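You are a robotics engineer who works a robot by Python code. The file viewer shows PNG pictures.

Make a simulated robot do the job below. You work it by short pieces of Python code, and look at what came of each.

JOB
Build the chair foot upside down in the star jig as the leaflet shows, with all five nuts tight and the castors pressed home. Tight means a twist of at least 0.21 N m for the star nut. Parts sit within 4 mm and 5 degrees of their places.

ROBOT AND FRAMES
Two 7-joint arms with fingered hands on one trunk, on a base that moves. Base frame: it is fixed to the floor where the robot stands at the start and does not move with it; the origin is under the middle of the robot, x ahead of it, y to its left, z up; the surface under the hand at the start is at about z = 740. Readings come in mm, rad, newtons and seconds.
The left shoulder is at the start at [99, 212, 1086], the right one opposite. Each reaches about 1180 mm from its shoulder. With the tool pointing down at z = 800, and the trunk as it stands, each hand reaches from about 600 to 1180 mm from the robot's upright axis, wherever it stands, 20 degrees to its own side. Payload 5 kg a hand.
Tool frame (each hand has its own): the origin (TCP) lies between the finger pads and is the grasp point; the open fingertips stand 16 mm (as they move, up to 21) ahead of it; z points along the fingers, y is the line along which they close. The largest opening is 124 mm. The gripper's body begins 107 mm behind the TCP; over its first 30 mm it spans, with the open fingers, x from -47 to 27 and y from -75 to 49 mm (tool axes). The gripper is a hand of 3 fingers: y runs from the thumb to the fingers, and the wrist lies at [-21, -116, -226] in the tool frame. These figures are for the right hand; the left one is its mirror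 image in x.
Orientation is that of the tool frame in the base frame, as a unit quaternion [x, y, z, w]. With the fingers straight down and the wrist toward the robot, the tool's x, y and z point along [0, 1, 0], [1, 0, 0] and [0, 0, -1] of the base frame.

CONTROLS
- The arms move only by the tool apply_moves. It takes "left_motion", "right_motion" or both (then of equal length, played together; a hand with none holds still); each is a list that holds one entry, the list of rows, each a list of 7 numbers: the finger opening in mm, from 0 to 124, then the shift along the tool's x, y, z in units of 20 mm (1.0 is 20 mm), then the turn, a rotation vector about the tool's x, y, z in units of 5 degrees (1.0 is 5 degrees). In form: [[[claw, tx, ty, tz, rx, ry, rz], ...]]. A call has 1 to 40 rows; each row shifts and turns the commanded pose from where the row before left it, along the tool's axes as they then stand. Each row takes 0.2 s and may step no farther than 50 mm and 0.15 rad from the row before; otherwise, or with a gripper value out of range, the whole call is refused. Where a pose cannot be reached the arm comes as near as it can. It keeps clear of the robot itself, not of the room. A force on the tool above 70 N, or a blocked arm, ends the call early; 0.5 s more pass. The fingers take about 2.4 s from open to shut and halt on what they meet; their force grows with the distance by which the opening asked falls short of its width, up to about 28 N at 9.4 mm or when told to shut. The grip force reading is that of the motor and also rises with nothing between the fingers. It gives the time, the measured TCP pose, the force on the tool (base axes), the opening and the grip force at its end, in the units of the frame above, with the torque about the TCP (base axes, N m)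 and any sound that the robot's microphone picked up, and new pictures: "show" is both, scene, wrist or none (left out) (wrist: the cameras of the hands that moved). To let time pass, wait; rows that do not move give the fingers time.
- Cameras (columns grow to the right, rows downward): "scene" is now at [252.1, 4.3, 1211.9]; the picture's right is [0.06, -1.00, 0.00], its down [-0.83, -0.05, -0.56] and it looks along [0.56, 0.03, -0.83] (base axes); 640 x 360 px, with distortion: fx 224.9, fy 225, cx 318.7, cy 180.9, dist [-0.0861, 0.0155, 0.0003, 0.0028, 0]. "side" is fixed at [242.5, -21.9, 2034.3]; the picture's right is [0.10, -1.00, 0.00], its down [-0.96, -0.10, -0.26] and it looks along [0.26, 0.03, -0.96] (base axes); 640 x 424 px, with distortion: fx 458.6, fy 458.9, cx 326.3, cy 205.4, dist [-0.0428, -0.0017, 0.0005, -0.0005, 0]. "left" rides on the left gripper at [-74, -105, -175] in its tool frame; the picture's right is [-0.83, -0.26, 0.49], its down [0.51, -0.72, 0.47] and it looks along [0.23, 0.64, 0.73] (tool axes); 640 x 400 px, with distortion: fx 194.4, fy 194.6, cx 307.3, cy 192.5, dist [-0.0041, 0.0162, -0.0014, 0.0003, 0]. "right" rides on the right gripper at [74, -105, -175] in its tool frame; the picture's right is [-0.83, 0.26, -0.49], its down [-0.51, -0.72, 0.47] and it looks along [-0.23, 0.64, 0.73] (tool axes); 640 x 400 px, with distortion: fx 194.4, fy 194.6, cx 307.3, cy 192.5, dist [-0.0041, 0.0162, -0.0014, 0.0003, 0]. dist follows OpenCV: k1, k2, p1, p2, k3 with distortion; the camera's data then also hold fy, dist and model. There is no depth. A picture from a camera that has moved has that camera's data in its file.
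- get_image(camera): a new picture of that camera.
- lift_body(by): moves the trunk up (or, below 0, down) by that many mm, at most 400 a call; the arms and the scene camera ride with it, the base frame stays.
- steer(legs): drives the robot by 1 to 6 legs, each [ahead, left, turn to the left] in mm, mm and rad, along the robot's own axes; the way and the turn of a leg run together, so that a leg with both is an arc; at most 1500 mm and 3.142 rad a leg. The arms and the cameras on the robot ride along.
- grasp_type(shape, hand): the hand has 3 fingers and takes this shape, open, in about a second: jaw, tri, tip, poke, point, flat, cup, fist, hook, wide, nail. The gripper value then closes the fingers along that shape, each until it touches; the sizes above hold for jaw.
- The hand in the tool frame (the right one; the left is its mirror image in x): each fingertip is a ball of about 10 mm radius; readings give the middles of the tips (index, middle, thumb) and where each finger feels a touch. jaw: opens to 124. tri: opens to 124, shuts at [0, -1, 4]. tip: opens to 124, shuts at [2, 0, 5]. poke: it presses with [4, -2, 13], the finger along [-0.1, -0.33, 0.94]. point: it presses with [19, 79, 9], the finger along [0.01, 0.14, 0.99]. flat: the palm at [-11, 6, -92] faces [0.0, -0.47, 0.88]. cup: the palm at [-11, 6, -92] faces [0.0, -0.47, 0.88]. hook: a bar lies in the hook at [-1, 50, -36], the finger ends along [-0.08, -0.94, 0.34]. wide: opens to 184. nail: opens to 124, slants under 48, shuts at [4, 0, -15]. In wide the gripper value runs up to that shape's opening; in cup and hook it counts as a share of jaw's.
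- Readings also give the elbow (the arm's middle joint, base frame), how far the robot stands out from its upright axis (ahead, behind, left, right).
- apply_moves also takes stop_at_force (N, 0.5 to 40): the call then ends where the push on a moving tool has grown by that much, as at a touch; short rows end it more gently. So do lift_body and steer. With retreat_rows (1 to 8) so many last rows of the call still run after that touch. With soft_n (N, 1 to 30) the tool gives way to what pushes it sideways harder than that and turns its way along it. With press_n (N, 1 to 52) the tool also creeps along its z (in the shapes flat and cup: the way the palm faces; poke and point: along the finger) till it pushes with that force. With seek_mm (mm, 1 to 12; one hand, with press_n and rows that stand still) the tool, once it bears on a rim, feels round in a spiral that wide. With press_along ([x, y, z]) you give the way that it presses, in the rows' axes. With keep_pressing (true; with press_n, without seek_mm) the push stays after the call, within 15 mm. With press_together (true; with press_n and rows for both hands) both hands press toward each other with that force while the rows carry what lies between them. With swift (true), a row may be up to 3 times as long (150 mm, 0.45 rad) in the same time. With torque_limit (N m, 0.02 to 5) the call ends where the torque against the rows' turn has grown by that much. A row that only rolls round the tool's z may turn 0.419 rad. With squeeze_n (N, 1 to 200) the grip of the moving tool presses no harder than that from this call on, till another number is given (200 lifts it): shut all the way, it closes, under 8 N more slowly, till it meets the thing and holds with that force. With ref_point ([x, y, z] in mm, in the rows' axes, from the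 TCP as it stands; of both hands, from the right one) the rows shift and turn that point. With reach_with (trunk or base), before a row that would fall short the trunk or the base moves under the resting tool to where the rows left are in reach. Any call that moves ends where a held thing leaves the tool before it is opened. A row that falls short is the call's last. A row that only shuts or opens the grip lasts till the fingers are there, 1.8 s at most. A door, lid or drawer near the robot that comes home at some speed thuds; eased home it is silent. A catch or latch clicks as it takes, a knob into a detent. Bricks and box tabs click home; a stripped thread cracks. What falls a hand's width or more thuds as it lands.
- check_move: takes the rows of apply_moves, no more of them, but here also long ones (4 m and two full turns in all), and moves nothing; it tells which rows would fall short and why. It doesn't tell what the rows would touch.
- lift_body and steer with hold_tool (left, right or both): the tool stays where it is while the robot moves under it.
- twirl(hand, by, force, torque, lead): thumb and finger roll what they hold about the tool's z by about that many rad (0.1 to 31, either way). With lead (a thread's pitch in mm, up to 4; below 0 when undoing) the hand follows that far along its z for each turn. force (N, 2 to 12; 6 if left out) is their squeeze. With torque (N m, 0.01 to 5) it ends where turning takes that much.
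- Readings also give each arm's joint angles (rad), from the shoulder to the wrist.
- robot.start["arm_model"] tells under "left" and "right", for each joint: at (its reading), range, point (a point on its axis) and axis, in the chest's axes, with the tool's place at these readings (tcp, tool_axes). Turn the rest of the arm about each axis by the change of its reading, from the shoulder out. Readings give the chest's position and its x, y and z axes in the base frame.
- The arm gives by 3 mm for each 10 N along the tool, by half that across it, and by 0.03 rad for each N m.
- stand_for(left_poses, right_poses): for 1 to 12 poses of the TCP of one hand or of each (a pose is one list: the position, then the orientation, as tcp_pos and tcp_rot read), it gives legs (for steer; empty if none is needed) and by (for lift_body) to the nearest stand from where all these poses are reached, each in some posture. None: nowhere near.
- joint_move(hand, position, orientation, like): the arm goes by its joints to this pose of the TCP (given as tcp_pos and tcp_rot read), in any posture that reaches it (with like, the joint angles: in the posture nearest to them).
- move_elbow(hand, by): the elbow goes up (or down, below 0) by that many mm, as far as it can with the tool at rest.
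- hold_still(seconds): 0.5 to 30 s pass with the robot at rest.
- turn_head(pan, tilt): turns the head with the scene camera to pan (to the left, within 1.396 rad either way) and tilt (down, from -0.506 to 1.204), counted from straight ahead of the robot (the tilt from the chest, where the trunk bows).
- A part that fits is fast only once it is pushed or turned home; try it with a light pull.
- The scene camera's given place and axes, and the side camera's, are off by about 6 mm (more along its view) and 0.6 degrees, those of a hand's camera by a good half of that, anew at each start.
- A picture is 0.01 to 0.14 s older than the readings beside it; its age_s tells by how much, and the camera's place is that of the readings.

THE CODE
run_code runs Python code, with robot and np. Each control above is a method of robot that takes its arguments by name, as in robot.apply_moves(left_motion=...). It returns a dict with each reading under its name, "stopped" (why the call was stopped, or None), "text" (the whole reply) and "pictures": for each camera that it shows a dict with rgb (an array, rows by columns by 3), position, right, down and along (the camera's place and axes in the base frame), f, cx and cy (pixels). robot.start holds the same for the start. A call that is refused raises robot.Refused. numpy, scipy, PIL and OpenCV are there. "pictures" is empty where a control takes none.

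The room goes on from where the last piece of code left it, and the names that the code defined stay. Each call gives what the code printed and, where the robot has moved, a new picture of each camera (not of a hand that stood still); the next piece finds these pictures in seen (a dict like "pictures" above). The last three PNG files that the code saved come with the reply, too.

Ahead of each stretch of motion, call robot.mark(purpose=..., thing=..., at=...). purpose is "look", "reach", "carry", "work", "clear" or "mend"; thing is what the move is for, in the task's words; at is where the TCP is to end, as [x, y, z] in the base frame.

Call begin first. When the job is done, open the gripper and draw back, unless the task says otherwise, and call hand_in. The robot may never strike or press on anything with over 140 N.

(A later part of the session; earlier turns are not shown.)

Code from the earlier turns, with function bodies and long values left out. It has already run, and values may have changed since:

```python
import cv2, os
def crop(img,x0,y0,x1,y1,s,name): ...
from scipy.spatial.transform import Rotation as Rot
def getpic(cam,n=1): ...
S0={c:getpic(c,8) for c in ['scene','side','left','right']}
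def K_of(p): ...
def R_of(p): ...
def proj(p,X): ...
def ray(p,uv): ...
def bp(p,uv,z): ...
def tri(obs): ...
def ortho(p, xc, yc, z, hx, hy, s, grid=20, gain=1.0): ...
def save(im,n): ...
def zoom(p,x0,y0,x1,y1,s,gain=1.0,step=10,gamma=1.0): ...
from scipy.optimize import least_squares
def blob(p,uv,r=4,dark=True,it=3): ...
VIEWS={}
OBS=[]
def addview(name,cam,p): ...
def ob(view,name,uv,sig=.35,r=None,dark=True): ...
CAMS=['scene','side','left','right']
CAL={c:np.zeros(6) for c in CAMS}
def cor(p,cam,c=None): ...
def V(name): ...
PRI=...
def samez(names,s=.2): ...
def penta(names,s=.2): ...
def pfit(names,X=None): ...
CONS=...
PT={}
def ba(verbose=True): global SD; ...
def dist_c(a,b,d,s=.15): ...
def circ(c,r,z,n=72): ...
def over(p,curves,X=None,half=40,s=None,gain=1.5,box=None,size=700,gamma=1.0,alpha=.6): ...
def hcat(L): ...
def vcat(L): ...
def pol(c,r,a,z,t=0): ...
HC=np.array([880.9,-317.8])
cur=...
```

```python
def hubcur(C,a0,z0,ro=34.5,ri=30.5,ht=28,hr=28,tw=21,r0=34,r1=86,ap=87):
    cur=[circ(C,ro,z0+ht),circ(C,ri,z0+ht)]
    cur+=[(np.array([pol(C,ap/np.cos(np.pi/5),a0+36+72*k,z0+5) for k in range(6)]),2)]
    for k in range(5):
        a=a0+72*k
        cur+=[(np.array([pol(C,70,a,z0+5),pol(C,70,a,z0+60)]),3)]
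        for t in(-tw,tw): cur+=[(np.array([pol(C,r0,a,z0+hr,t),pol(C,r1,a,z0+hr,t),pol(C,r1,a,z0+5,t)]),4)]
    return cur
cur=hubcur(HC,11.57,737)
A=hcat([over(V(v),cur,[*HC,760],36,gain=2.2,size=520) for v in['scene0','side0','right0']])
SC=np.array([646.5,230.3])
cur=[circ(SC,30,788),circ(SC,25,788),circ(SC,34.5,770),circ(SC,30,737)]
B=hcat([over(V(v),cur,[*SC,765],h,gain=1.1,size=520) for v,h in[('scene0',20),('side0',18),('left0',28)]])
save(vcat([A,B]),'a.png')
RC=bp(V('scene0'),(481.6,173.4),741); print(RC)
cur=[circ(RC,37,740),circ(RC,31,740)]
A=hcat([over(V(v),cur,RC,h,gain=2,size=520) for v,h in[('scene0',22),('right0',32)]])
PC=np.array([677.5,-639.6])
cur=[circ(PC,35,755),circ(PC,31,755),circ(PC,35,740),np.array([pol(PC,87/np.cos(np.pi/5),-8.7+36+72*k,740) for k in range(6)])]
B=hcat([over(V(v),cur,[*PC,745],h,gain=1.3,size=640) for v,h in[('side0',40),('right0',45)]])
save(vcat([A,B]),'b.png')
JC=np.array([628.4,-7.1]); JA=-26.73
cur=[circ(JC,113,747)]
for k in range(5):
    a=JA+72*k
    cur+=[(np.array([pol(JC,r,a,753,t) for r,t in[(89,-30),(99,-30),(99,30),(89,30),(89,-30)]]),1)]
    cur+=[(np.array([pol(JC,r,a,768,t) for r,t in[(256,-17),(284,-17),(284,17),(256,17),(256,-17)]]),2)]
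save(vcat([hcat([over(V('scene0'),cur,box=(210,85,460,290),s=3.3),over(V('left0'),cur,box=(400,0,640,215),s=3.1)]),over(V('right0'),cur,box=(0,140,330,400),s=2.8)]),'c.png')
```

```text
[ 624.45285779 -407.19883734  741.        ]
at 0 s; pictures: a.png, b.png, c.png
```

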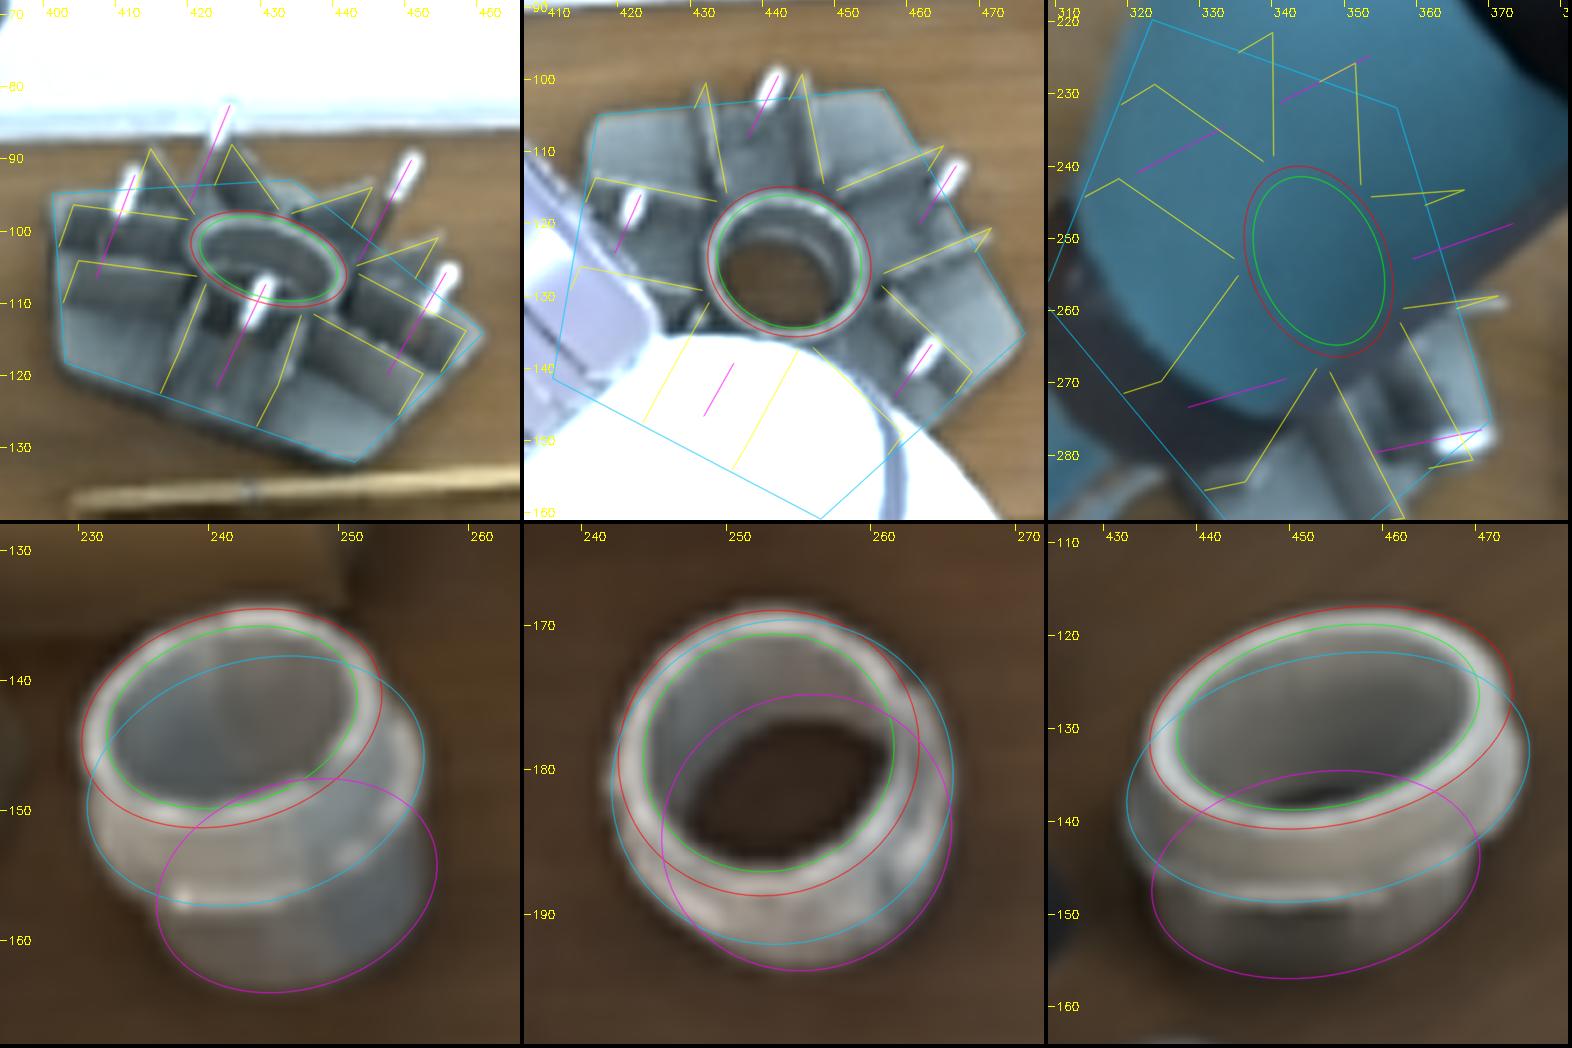

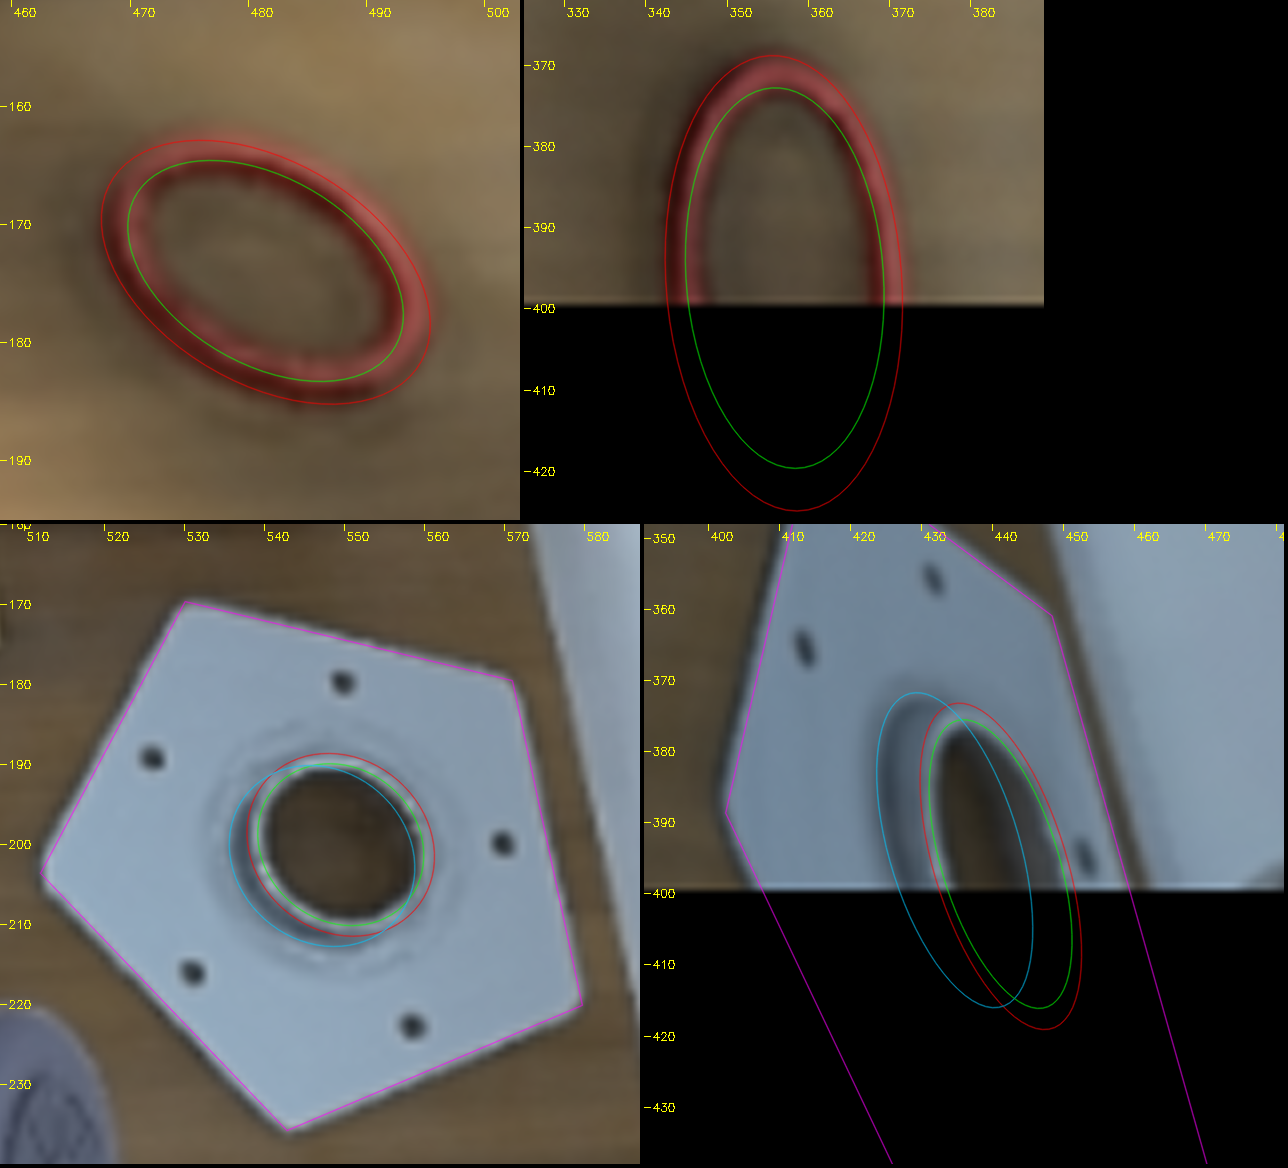

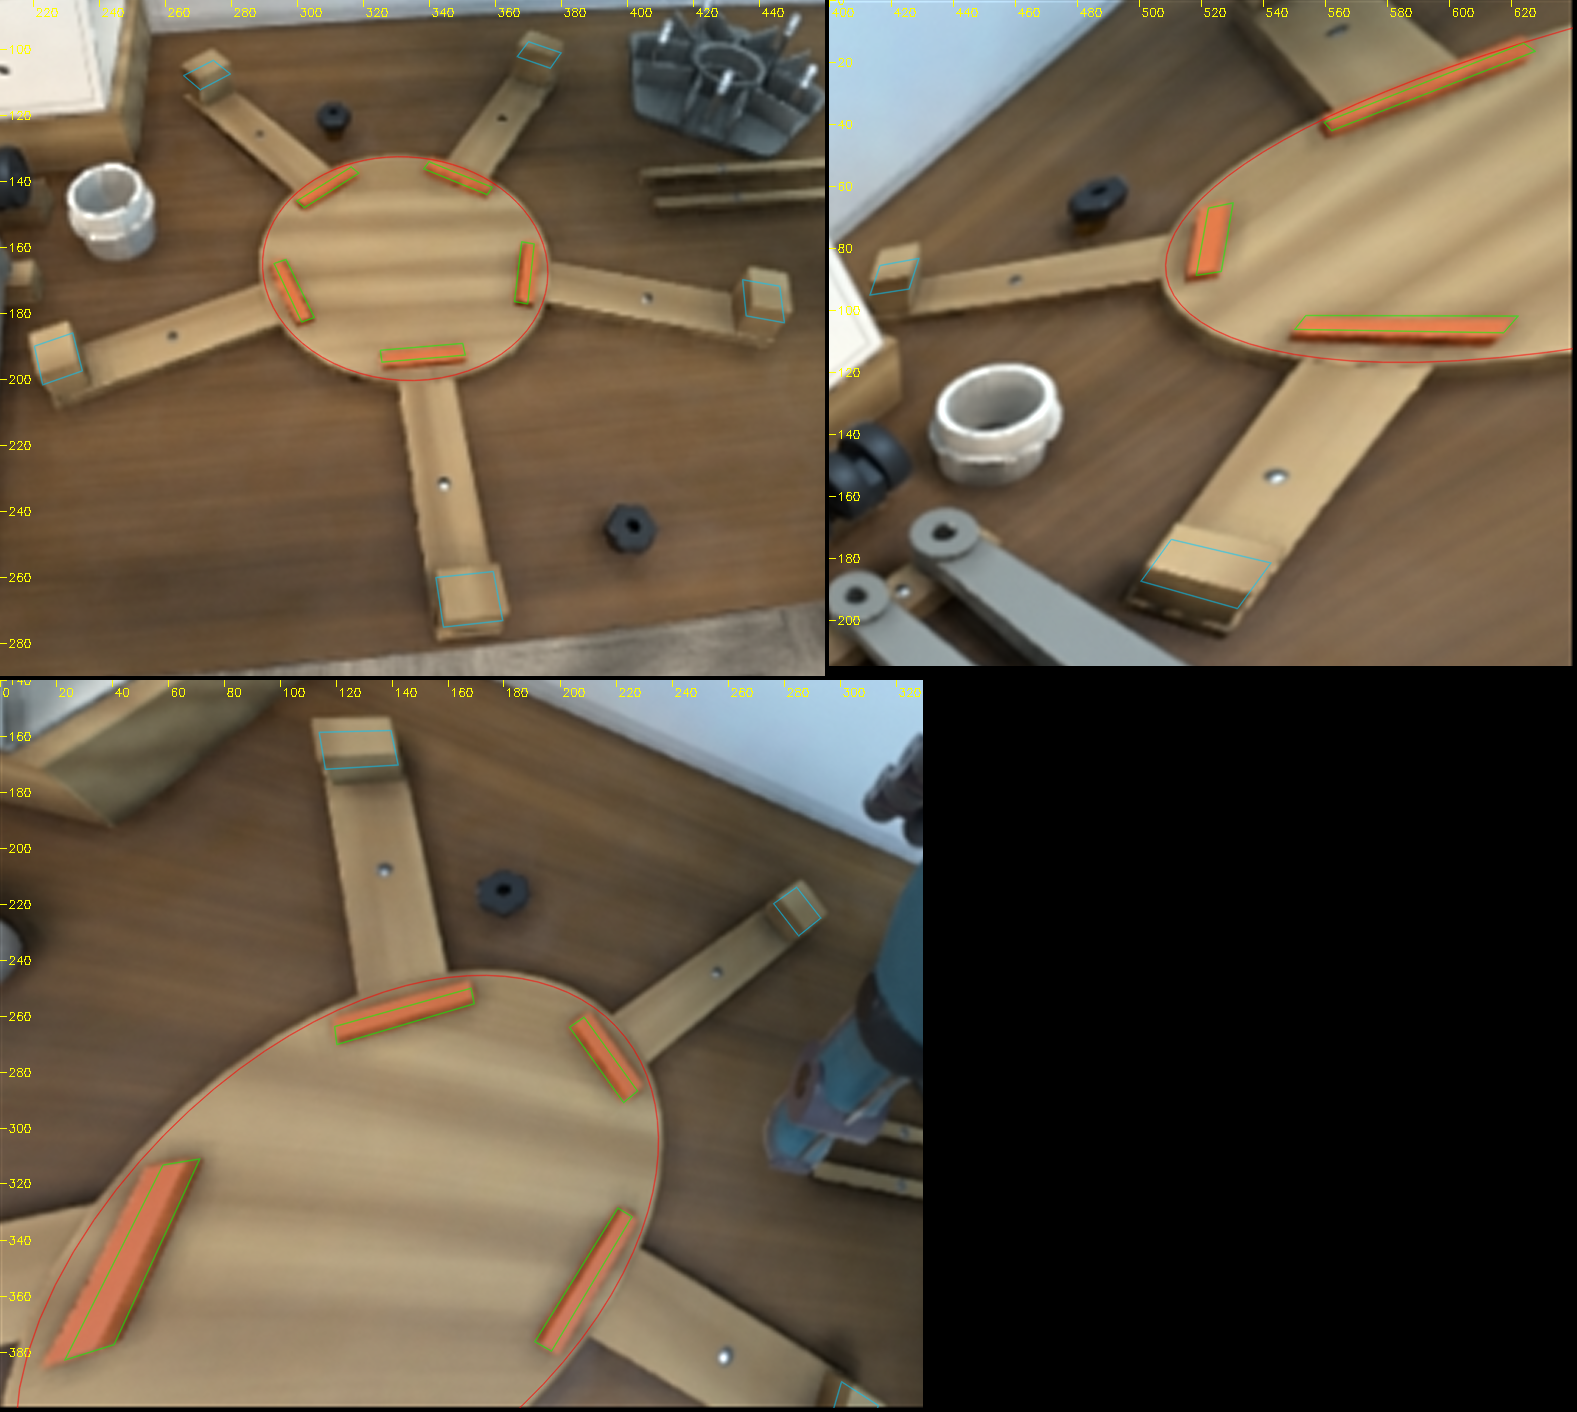

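```python
def Rz(psi,lean=0,roll=0):
    a=np.radians(psi); y=np.array([np.cos(a),np.sin(a),0]); z=np.array([0,0,-1.]); R=np.stack([np.cross(y,z),y,z],1)
    return Rot.from_matrix(R)*Rot.from_rotvec(np.radians([lean,roll,0]))
def yaw_of(R): y=R.as_matrix()[:,1]; return np.degrees(np.arctan2(y[1],y[0]))
def pose7(p,psi): return [float(v) for v in p]+Rz(psi).as_quat().tolist()
LA=9.3
legg=[pol(PT['Ls%d'%i],55,LA,768) for i in range(5)]
RP=[pose7([894,-324,760],-24.4),pose7([642,-5,770],9.3),pose7([624,-407,752],0),pose7([677,-640,755],-20),pose7([412,-153,762],20),pose7([520,-440,762],0),pose7([778,62,762],20)]
LP=[pose7([646,230,784],0),pose7(legg[0],-80.7),pose7(legg[4],-80.7),pose7([435,626,762],0),pose7(pol(JC,125,45.3,780),-44.7),pose7(pol(JC,125,117.3,780),27.3),pose7(pol(JC,125,-170.7,780),99.3),pose7(pol(JC,270,-170.7,840),0),pose7(pol(JC,270,-26.7,840),0)]
for kw in [dict(right_poses=RP),dict(left_poses=LP),dict(left_poses=LP,right_poses=RP),dict(left_poses=[pose7(legg[0],99.3),pose7(legg[2],99.3),pose7(pol(JC,125,-98.7,780),-8.7),pose7(pol(JC,125,-26.7,780),63.3)]),dict(right_poses=[pose7(legg[0],99.3),pose7(legg[2],99.3),pose7(pol(JC,125,-98.7,780),-8.7),pose7(pol(JC,125,-26.7,780),63.3)])]:
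    try:
        r=robot.stand_for(**kw); print({k:v for k,v in r.items() if k not in('pictures',)})
    except Exception as e: print('ERR',e)
```

```text
{'stopped': None, 'text': 'legs: [[0.0, 0.0, 0.262]]\nby: 200.0', 'legs': [[0.0, 0.0, 0.262]], 'by': 200.0}
{'stopped': None, 'text': 'legs: []\nby: 200.0', 'legs': [], 'by': 200.0}
{'stopped': None, 'text': 'legs: []\nby: 200.0', 'legs': [], 'by': 200.0}
{'stopped': None, 'text': 'legs: []\nby: 100.0', 'legs': [], 'by': 100.0}
{'stopped': None, 'text': 'legs: []\nby: 0.0', 'legs': [], 'by': 0.0}
at 0 s; pictures: scene, side
```

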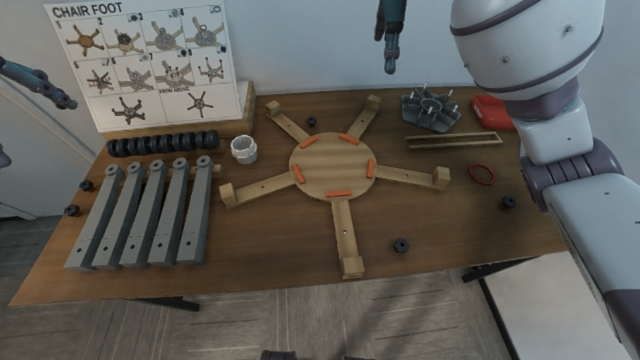

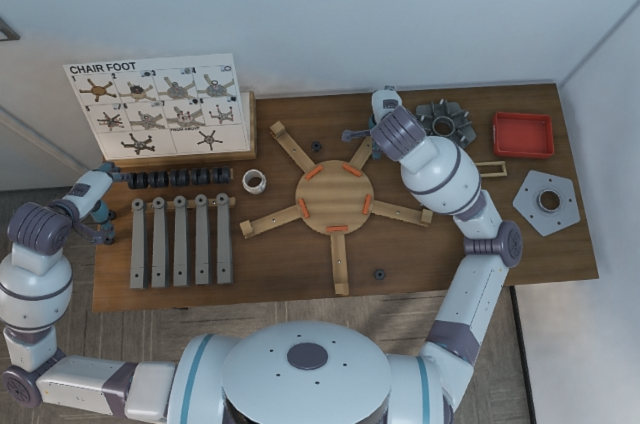

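```python
AM=robot.start['arm_model']
ST=dict(robot.start)
def upd(r):
    for k,v in r.items():
        if k!='pictures': ST[k]=v
    return r
def tcp(h): return np.array(ST[h+'_tcp_pos'],float),Rot.from_quat(ST[h+'_tcp_rot'])
def chest(): return np.array(ST['chest position'],float),np.array(ST['chest axes'],float).T
def fk(h,q,ch=None):
    m=AM[h]; cp,cR=ch or chest(); R=np.eye(3); t=np.zeros(3); pts=[];axs=[]
    for i in range(7):
        a=np.array(m['axis'][i]); a=a/np.linalg.norm(a); p=np.array(m['point'][i])
        pts.append(cp+cR@(R@p+t)); axs.append(cR@R@a)
        Ri=Rot.from_rotvec(a*(q[i]-m['at'][i])).as_matrix()
        t=t+R@(p-Ri@p); R=R@Ri
    return cp+cR@(R@np.array(m['tcp'])+t),cR@R@np.array(m['tool_axes']).T,np.array(pts),np.array(axs)
def ik(h,p,R,q0,ch=None,it=60,center=.0):
    q=np.array(q0,float); rg=np.array(AM[h]['range']); Rm=R.as_matrix()
    for i in range(it):
        pp,RR,pts,axs=fk(h,q,ch)
        e=np.r_[(p-pp)/300,Rot.from_matrix(Rm@RR.T).as_rotvec()]
        J=np.vstack([np.cross(axs,pp-pts).T/300,axs.T])
        mg=np.minimum(q-rg[:,0],rg[:,1]-q); w=np.clip(mg/.25,.05,1)
        Jw=J*w; Ji=Jw.T@np.linalg.inv(Jw@Jw.T+1e-4*np.eye(6))
        g=np.clip(.3-(q-rg[:,0]),0,None)-np.clip(.3-(rg[:,1]-q),0,None)
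        dq=w*(Ji@e)+.5*(np.eye(7)-np.linalg.pinv(J)@J)@g
        dq*=min(1,.3/ (np.abs(dq).max()+1e-9))
        q=np.clip(q+dq,rg[:,0],rg[:,1])
        if np.linalg.norm(e)<1e-4 and np.abs(dq).max()<2e-3: break
    return q,np.linalg.norm(e),np.minimum(q-rg[:,0],rg[:,1]-q).min(),pts
for h in['left','right']:
    pp,RR,pts,axs=fk(h,ST[h+'_joint angles']); print(h,pp.round(1),ST[h+'_tcp_pos'],pts.round(0))
# table corners and walls
for uv in[(555.5,83.3),(598.5,277.5),(93,311),(256,97),(130,308)]: print(uv,bp(V('side0'),uv,738).round(0))
save(zoom(V('side0'),480,0,640,424,3,1.3,20),'a.png')
save(zoom(V('scene0'),90,115,260,185,9,2.2,10,.8),'b.png')
save(zoom(V('left0'),295,120,445,250,9,1.8,10,.8),'c.png')
```

```text
left [488.9 514.4 976.7] [487.8, 514.2, 976.8] [[  99.  128. 1085.]
 [  99.  212. 1085.]
 [  83.  340. 1024.]
 [  73.  653.  899.]
 [ 179.  638.  997.]
 [ 373.  536. 1202.]
 [ 406.  536. 1158.]]
right [ 745.2 -101.6  989.8] [744.4, -101.4, 990.8] [[  99. -128. 1085.]
 [  99. -212. 1085.]
 [ 212. -279. 1027.]
 [ 496. -416.  910.]
 [ 563. -327. 1005.]
 [ 629. -123. 1215.]
 [ 662. -123. 1171.]]
(555.5, 83.3) [1080. -683.  738.]
(598.5, 277.5) [ 464. -784.  738.]
(93, 311) [233. 634. 738.]
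(256, 97) [933. 269. 738.]
(130, 308) [253. 531. 738.]
at 0 s; pictures: a.png, b.png, c.png
```

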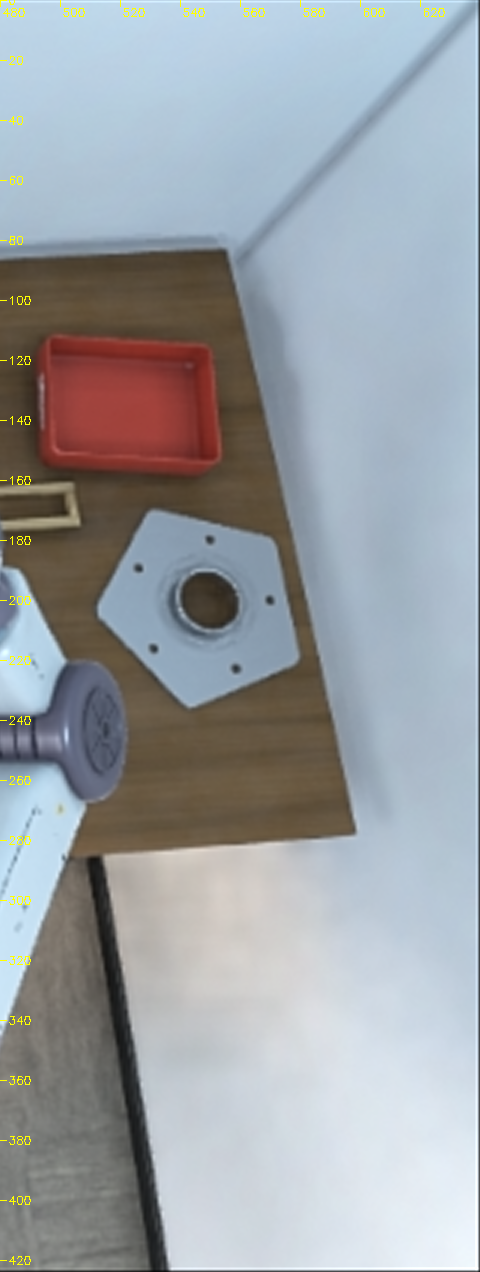

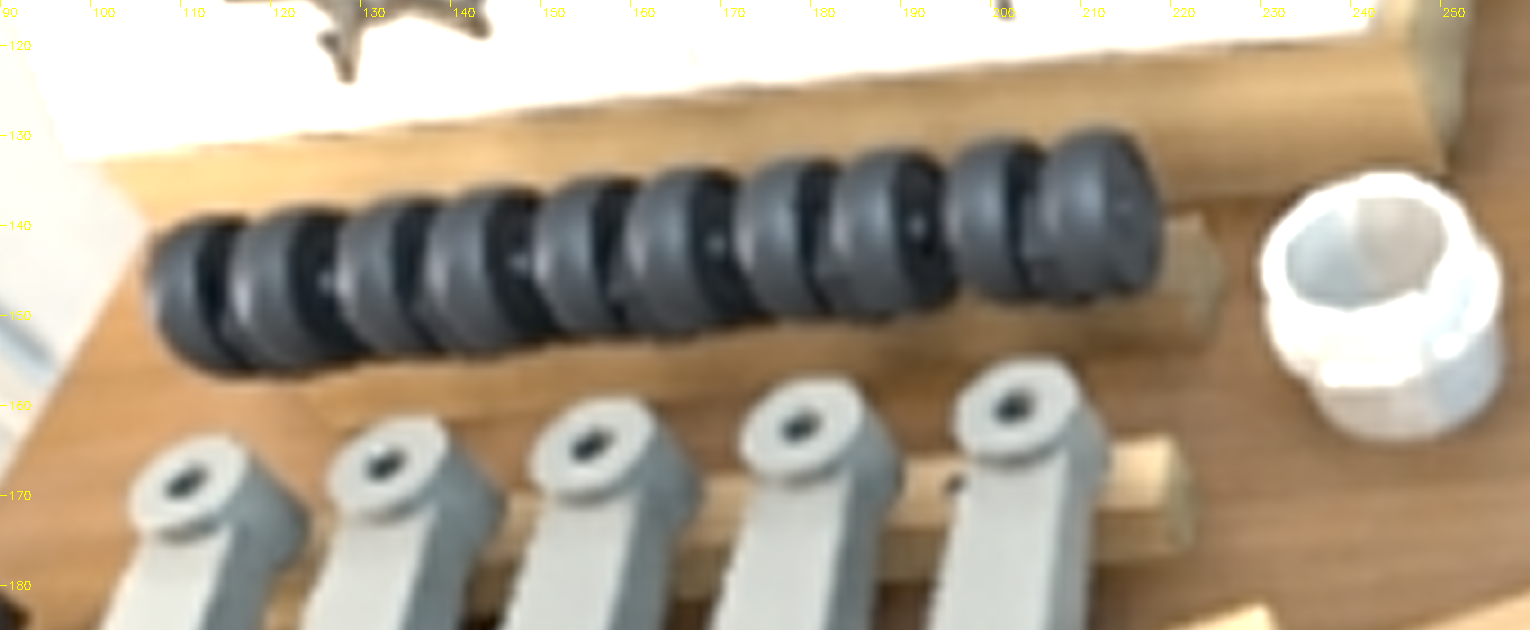

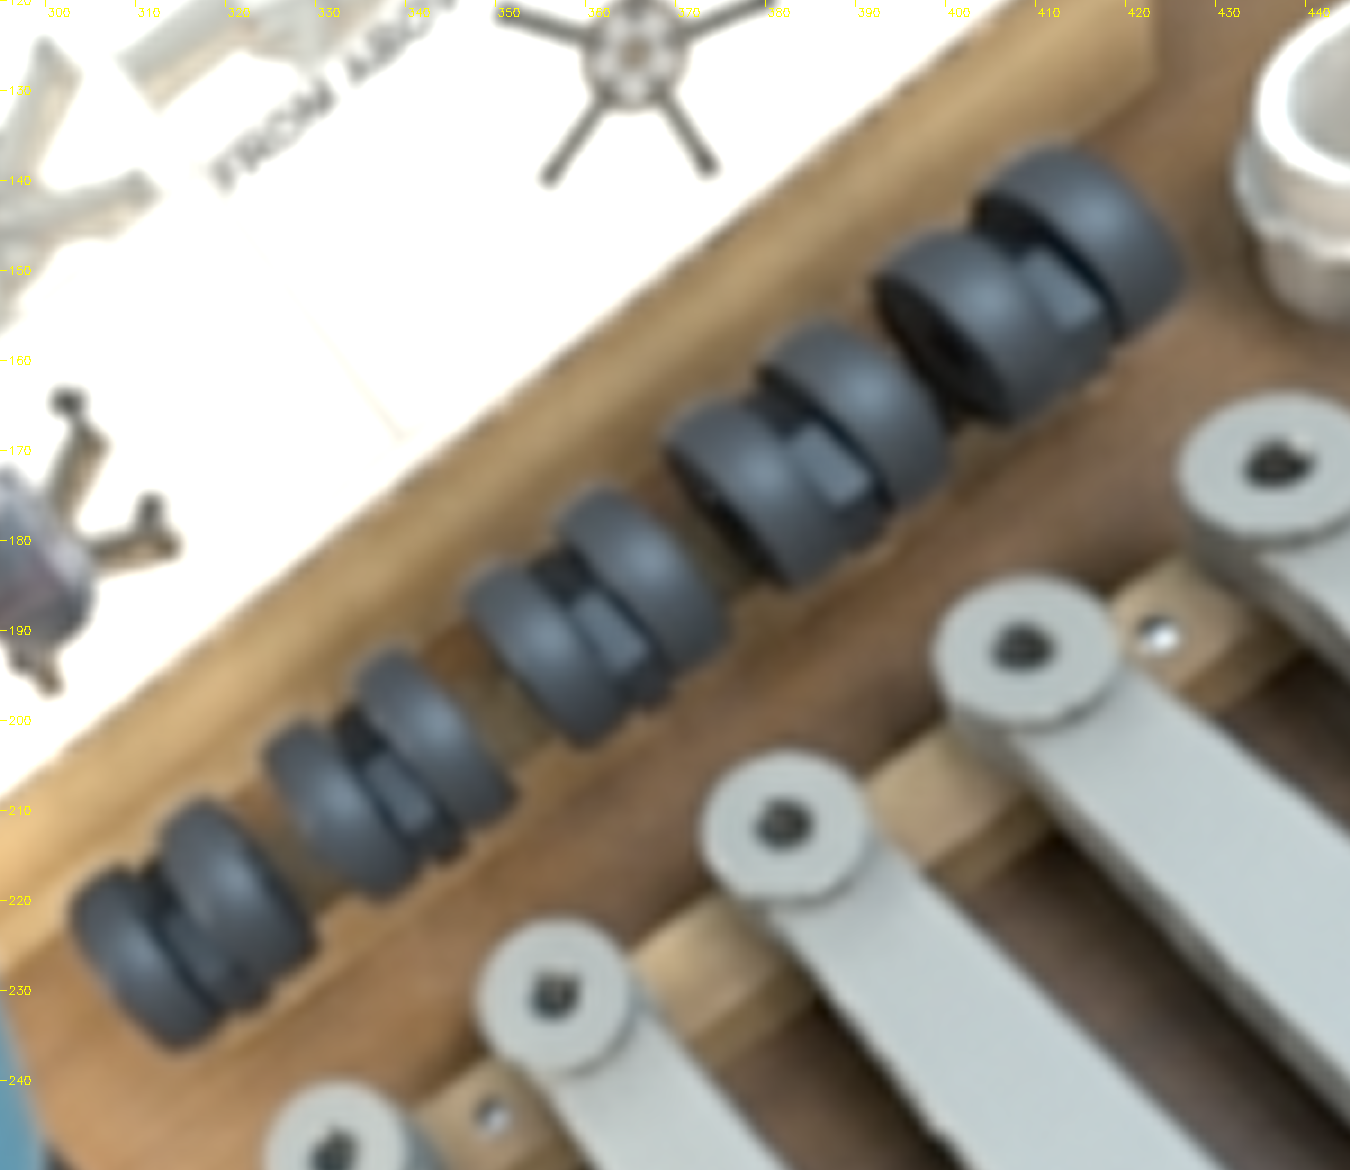

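```python
for uv in[(510,290),(530,420)]: print('wall foot',bp(V('side0'),uv,0).round(0))
def brief(r,hs=('left','right')):
    upd(r)
    print('t',r.get('t'),'stopped',r.get('stopped'))
    for h in hs:
        p,R=tcp(h); z=R.as_matrix()[:,2]
        print(h,p,'yaw %.2f'%yaw_of(R),'tilt',np.degrees(z[:2]).round(2),'F',ST[h+'_wrist_force'],'T',ST[h+'_torque'],'gap',ST[h+'_finger_gap'],'gf',ST[h+'_grip_force'])
        print('   q',ST[h+'_joint angles'],'elb',ST[h+'_elbow'],'tips',ST[h+'_fingertips'])
robot.mark(purpose='reach',thing='hub',at=[744,-101,991])
r=robot.lift_body(by=200,hold_tool='both'); upd(r); print(r['text'])
```

```text
wall foot [ 498. -813.   -0.]
wall foot [ -32. -898.   -0.]
t: 3.6
left_tcp_pos: [489.6, 514.5, 976.4]
left_tcp_rot: [0.707, 0.707, -0.002, -0.001]
left_wrist_force: [0.0, -0.2, 0.0]
left_torque: [0.05, 0.01, 0.0]
left_finger_gap: 123.6
left_grip_force: 0.1
left_shape: jaw
left_fingertips: [[-9.4, 70.7, 4.3], [16.1, 71.1, 4.8], [-0.6, -71.8, 2.0]]
left_joint angles: [0.094, 0.824, 0.632, 2.265, 0.972, -1.506, 0.162]
left_elbow: [-5.9, 576.3, 975.4]
right_tcp_pos: [744.8, -102.2, 988.3]
right_tcp_rot: [0.707, 0.707, -0.001, 0.0]
right_wrist_force: [-0.1, -0.1, 0.4]
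right_torque: [-0.02, -0.03, 0.01]
right_finger_gap: 123.6
right_grip_force: 0.0
right_shape: jaw
right_fingertips: [[9.1, 70.9, 3.8], [-16.2, 72.1, 4.9], [-0.3, -71.7, 2.1]]
right_joint angles: [1.267, 0.571, -0.801, 1.944, 0.55, -1.656, 0.867]
right_elbow: [392.6, -448.0, 1027.7]
trunk travel left (down, up): [-475.0, 88.0]
robot x, y, heading: [-2.8, -2.3, 0.001]
stands out: [840.0, 260.0, 666.0, 541.0]
chest position: [43.7, -0.6, 1289.0]
chest axes: [[0.9184, 0.0, -0.3956], [0.0, 1.0, 0.0], [0.3956, 0.0, 0.9184]]
head pan, tilt: [0.058, 0.976]
at 4 s; pictures: scene, side
```

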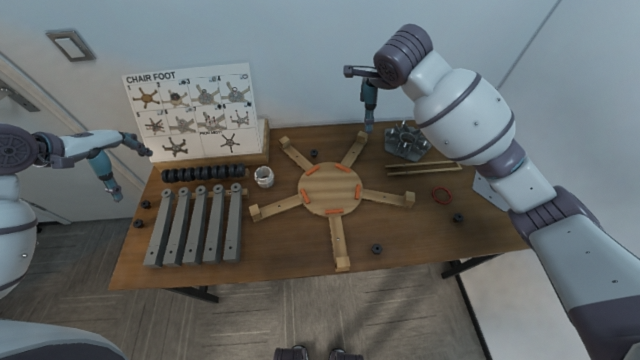

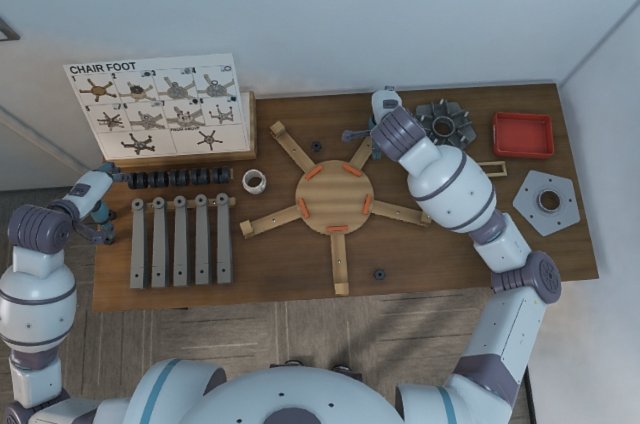

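```python
def patch(p,X,half,s):
    n=int(2*half*s)+1; d=(np.arange(n)-(n-1)/2)/s
    G=np.stack(np.broadcast_arrays(X[0]-d[:,None],X[1]-d[None,:],X[2]),-1)
    uv=np.nan_to_num(proj(p,G),nan=-10).astype(np.float32)
    return cv2.remap(p.get('f32',p['rgb']).astype(np.float32),uv[...,0],uv[...,1],cv2.INTER_CUBIC),d
def oblob(p,X,r,mode='dark',it=4):
    X=np.array(X,float)
    for i in range(it):
        im,d=patch(p,X,r,4); DX,DY=np.meshgrid(-d,-d,indexing='ij'); rr=np.hypot(DX,DY)
        ring=(rr>.8*r)&(rr<=r)
        if mode=='dark':
            g=im.mean(2); w=np.median(g[ring])-g
        elif mode=='bright':
            g=im.mean(2); w=g-np.median(g[ring])
        else:
            g=(im[...,0]-im[...,2])/(im.mean(2)+20); w=np.median(g[ring])-g
        w[rr>r]=0; m=w.max(); w=np.clip(w-.3*m,0,.35*m)
        if w.sum()<=0: return X,0,0
        X[0]+=(w*DX).sum()/w.sum(); X[1]+=(w*DY).sum()/w.sum()
    area=(w>.2*m).sum()/16
    return X,2*np.sqrt(area/np.pi),m
def kind(n):
    if n[0] in'JR': return 9,'chroma',.3
    if n[0]=='N': return 9,'dark',.3
    if n[0] in'LP': return 10.5,'dark',.2
    return None
FIXED=lambda:[n for n in sorted(PT) if kind(n) and n not in GONE]
GONE=set()
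CAND={}
def auto(view,names=None,tol=3.5,add=True):
    p=V(view); tiles=[]; H,W=p['rgb'].shape[:2]
    for n in names or FIXED():
        uv=proj(p,PT[n])
        if not(6<uv[0]<W-6 and 6<uv[1]<H-6): continue
        r,mode,sig=kind(n); X,dia,m=oblob(p,PT[n],r,mode)
        e=X-PT[n]; ok=np.hypot(*e[:2])<tol and 4<dia<13.5 and m>(.08 if mode=='chroma' else 12)
        im,d=patch(p,X,16,3); im=np.clip(im*150/(im.mean()+30),0,255).astype(np.uint8).copy()
        cv2.drawMarker(im,(48,48),(0,255,0) if ok else (255,0,0),cv2.MARKER_CROSS,6,1)
        cv2.putText(im,n,(2,12),0,.45,(255,255,0),1); cv2.putText(im,'%.1f %.1f'%tuple(e[:2]),(2,92),0,.4,(255,255,0),1)
        tiles.append(im)
        if ok and add: ob(view,n,proj(p,X),sig)
    if not tiles: return np.zeros((10,10,3),np.uint8)
    im=vcat([hcat(tiles[i:i+15]) for i in range(0,len(tiles),15)])
    cv2.putText(im,view,(30,24),0,.4,(0,255,255),1); return im
def drop(view,*names): OBS[:]=[o for o in OBS if not(o[0]==view and o[1] in names)]
NV=[0]
def snap(cam,n=4):
    NV[0]+=1; name='%s%d'%(cam,NV[0]); p=getpic(cam,n)
    p['st']=dict(ST); addview(name,cam,p); return name
v1=snap('scene',8); v2=snap('side',8); print(v1,v2)
save(vcat([auto(v) for v in['scene0','side0','left0','right0',v1,v2]]),'a.png')
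ba()
def tipsw(h,st=None):
    st=st or ST; p=np.array(st[h+'_tcp_pos']); R=Rot.from_quat(st[h+'_tcp_rot']); return p+R.apply(np.array(st[h+'_fingertips']))
def ballcur(p,X,r=10):
    d=X-p['position']; d/=np.linalg.norm(d); a=np.cross(d,[0,0,1.]); a/=np.linalg.norm(a); b=np.cross(d,a); t=np.linspace(0,2*np.pi,40)
    return X+r*(np.cos(t)[:,None]*a+np.sin(t)[:,None]*b)
def toolgrid(h,st=None,x=0):
    st=st or ST; p=np.array(st[h+'_tcp_pos']); R=Rot.from_quat(st[h+'_tcp_rot']); L=[]
    for y in range(-100,101,20): L.append((p+R.apply([[x,y,20],[x,y,-120]]),2 if y else 0))
    for z in range(-120,21,20): L.append((p+R.apply([[x,-100,z],[x,100,z]]),2 if z else 0))
    return L
save(over(V(v1),toolgrid('left')+[(ballcur(V(v1),X),1) for X in tipsw('left')],box=(30,110,180,225),s=9,gain=1.8,alpha=.35),'b.png')
save(hcat([over(V('right0'),[(ballcur(V('right0'),X),1) for X in tipsw('right',robot.start)],box=(260,125,420,330),s=4.6,gain=1.8),over(V('left0'),[(ballcur(V('left0'),X),1) for X in tipsw('left',robot.start)],box=(195,125,355,330),s=4.6,gain=1.8)]),'c.png')
```

```text
scene1 side2
scene0 rms 0.24 [-0.   0.1  0. ] [-0.2  0.1 -0.1] []
side0 rms 0.15 [-0.  0.  0.] [-0. -0. -0.] []
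left0 rms 0.07 [ 0. -0.  0.] [-0.  0.  0.] []
right0 rms 0.06 [-0.  0. -0.] [-0.   0.  -0.1] []
scene1 rms 0.08 [-0.  -0.1 -0. ] [ 0.3 -0.1  0.1] []
side2 rms 0.09 [ 0. -0. -0.] [0. 0. 0.] []
scene [-1.9  0.4  5.3] [ 0.27 -0.11 -0.35] sd [1.7 1.8 2.6] [0.12 0.1  0.12]
side [ 0.3 -2.3 -3.1] [ 0.16 -0.02  0.11] sd [2.8 3.2 3.2] [0.15 0.12 0.13]
left [ 0.3 -1.   0.5] [-0.06  0.03  0.08] sd [1.6 1.6 2.7] [0.13 0.15 0.12]
right [-0.7  1.  -3.5] [-0.08  0.   -0.12] sd [1.7 1.7 2.7] [0.2  0.15 0.13]
at 4 s; pictures: a.png, b.png, c.png
```

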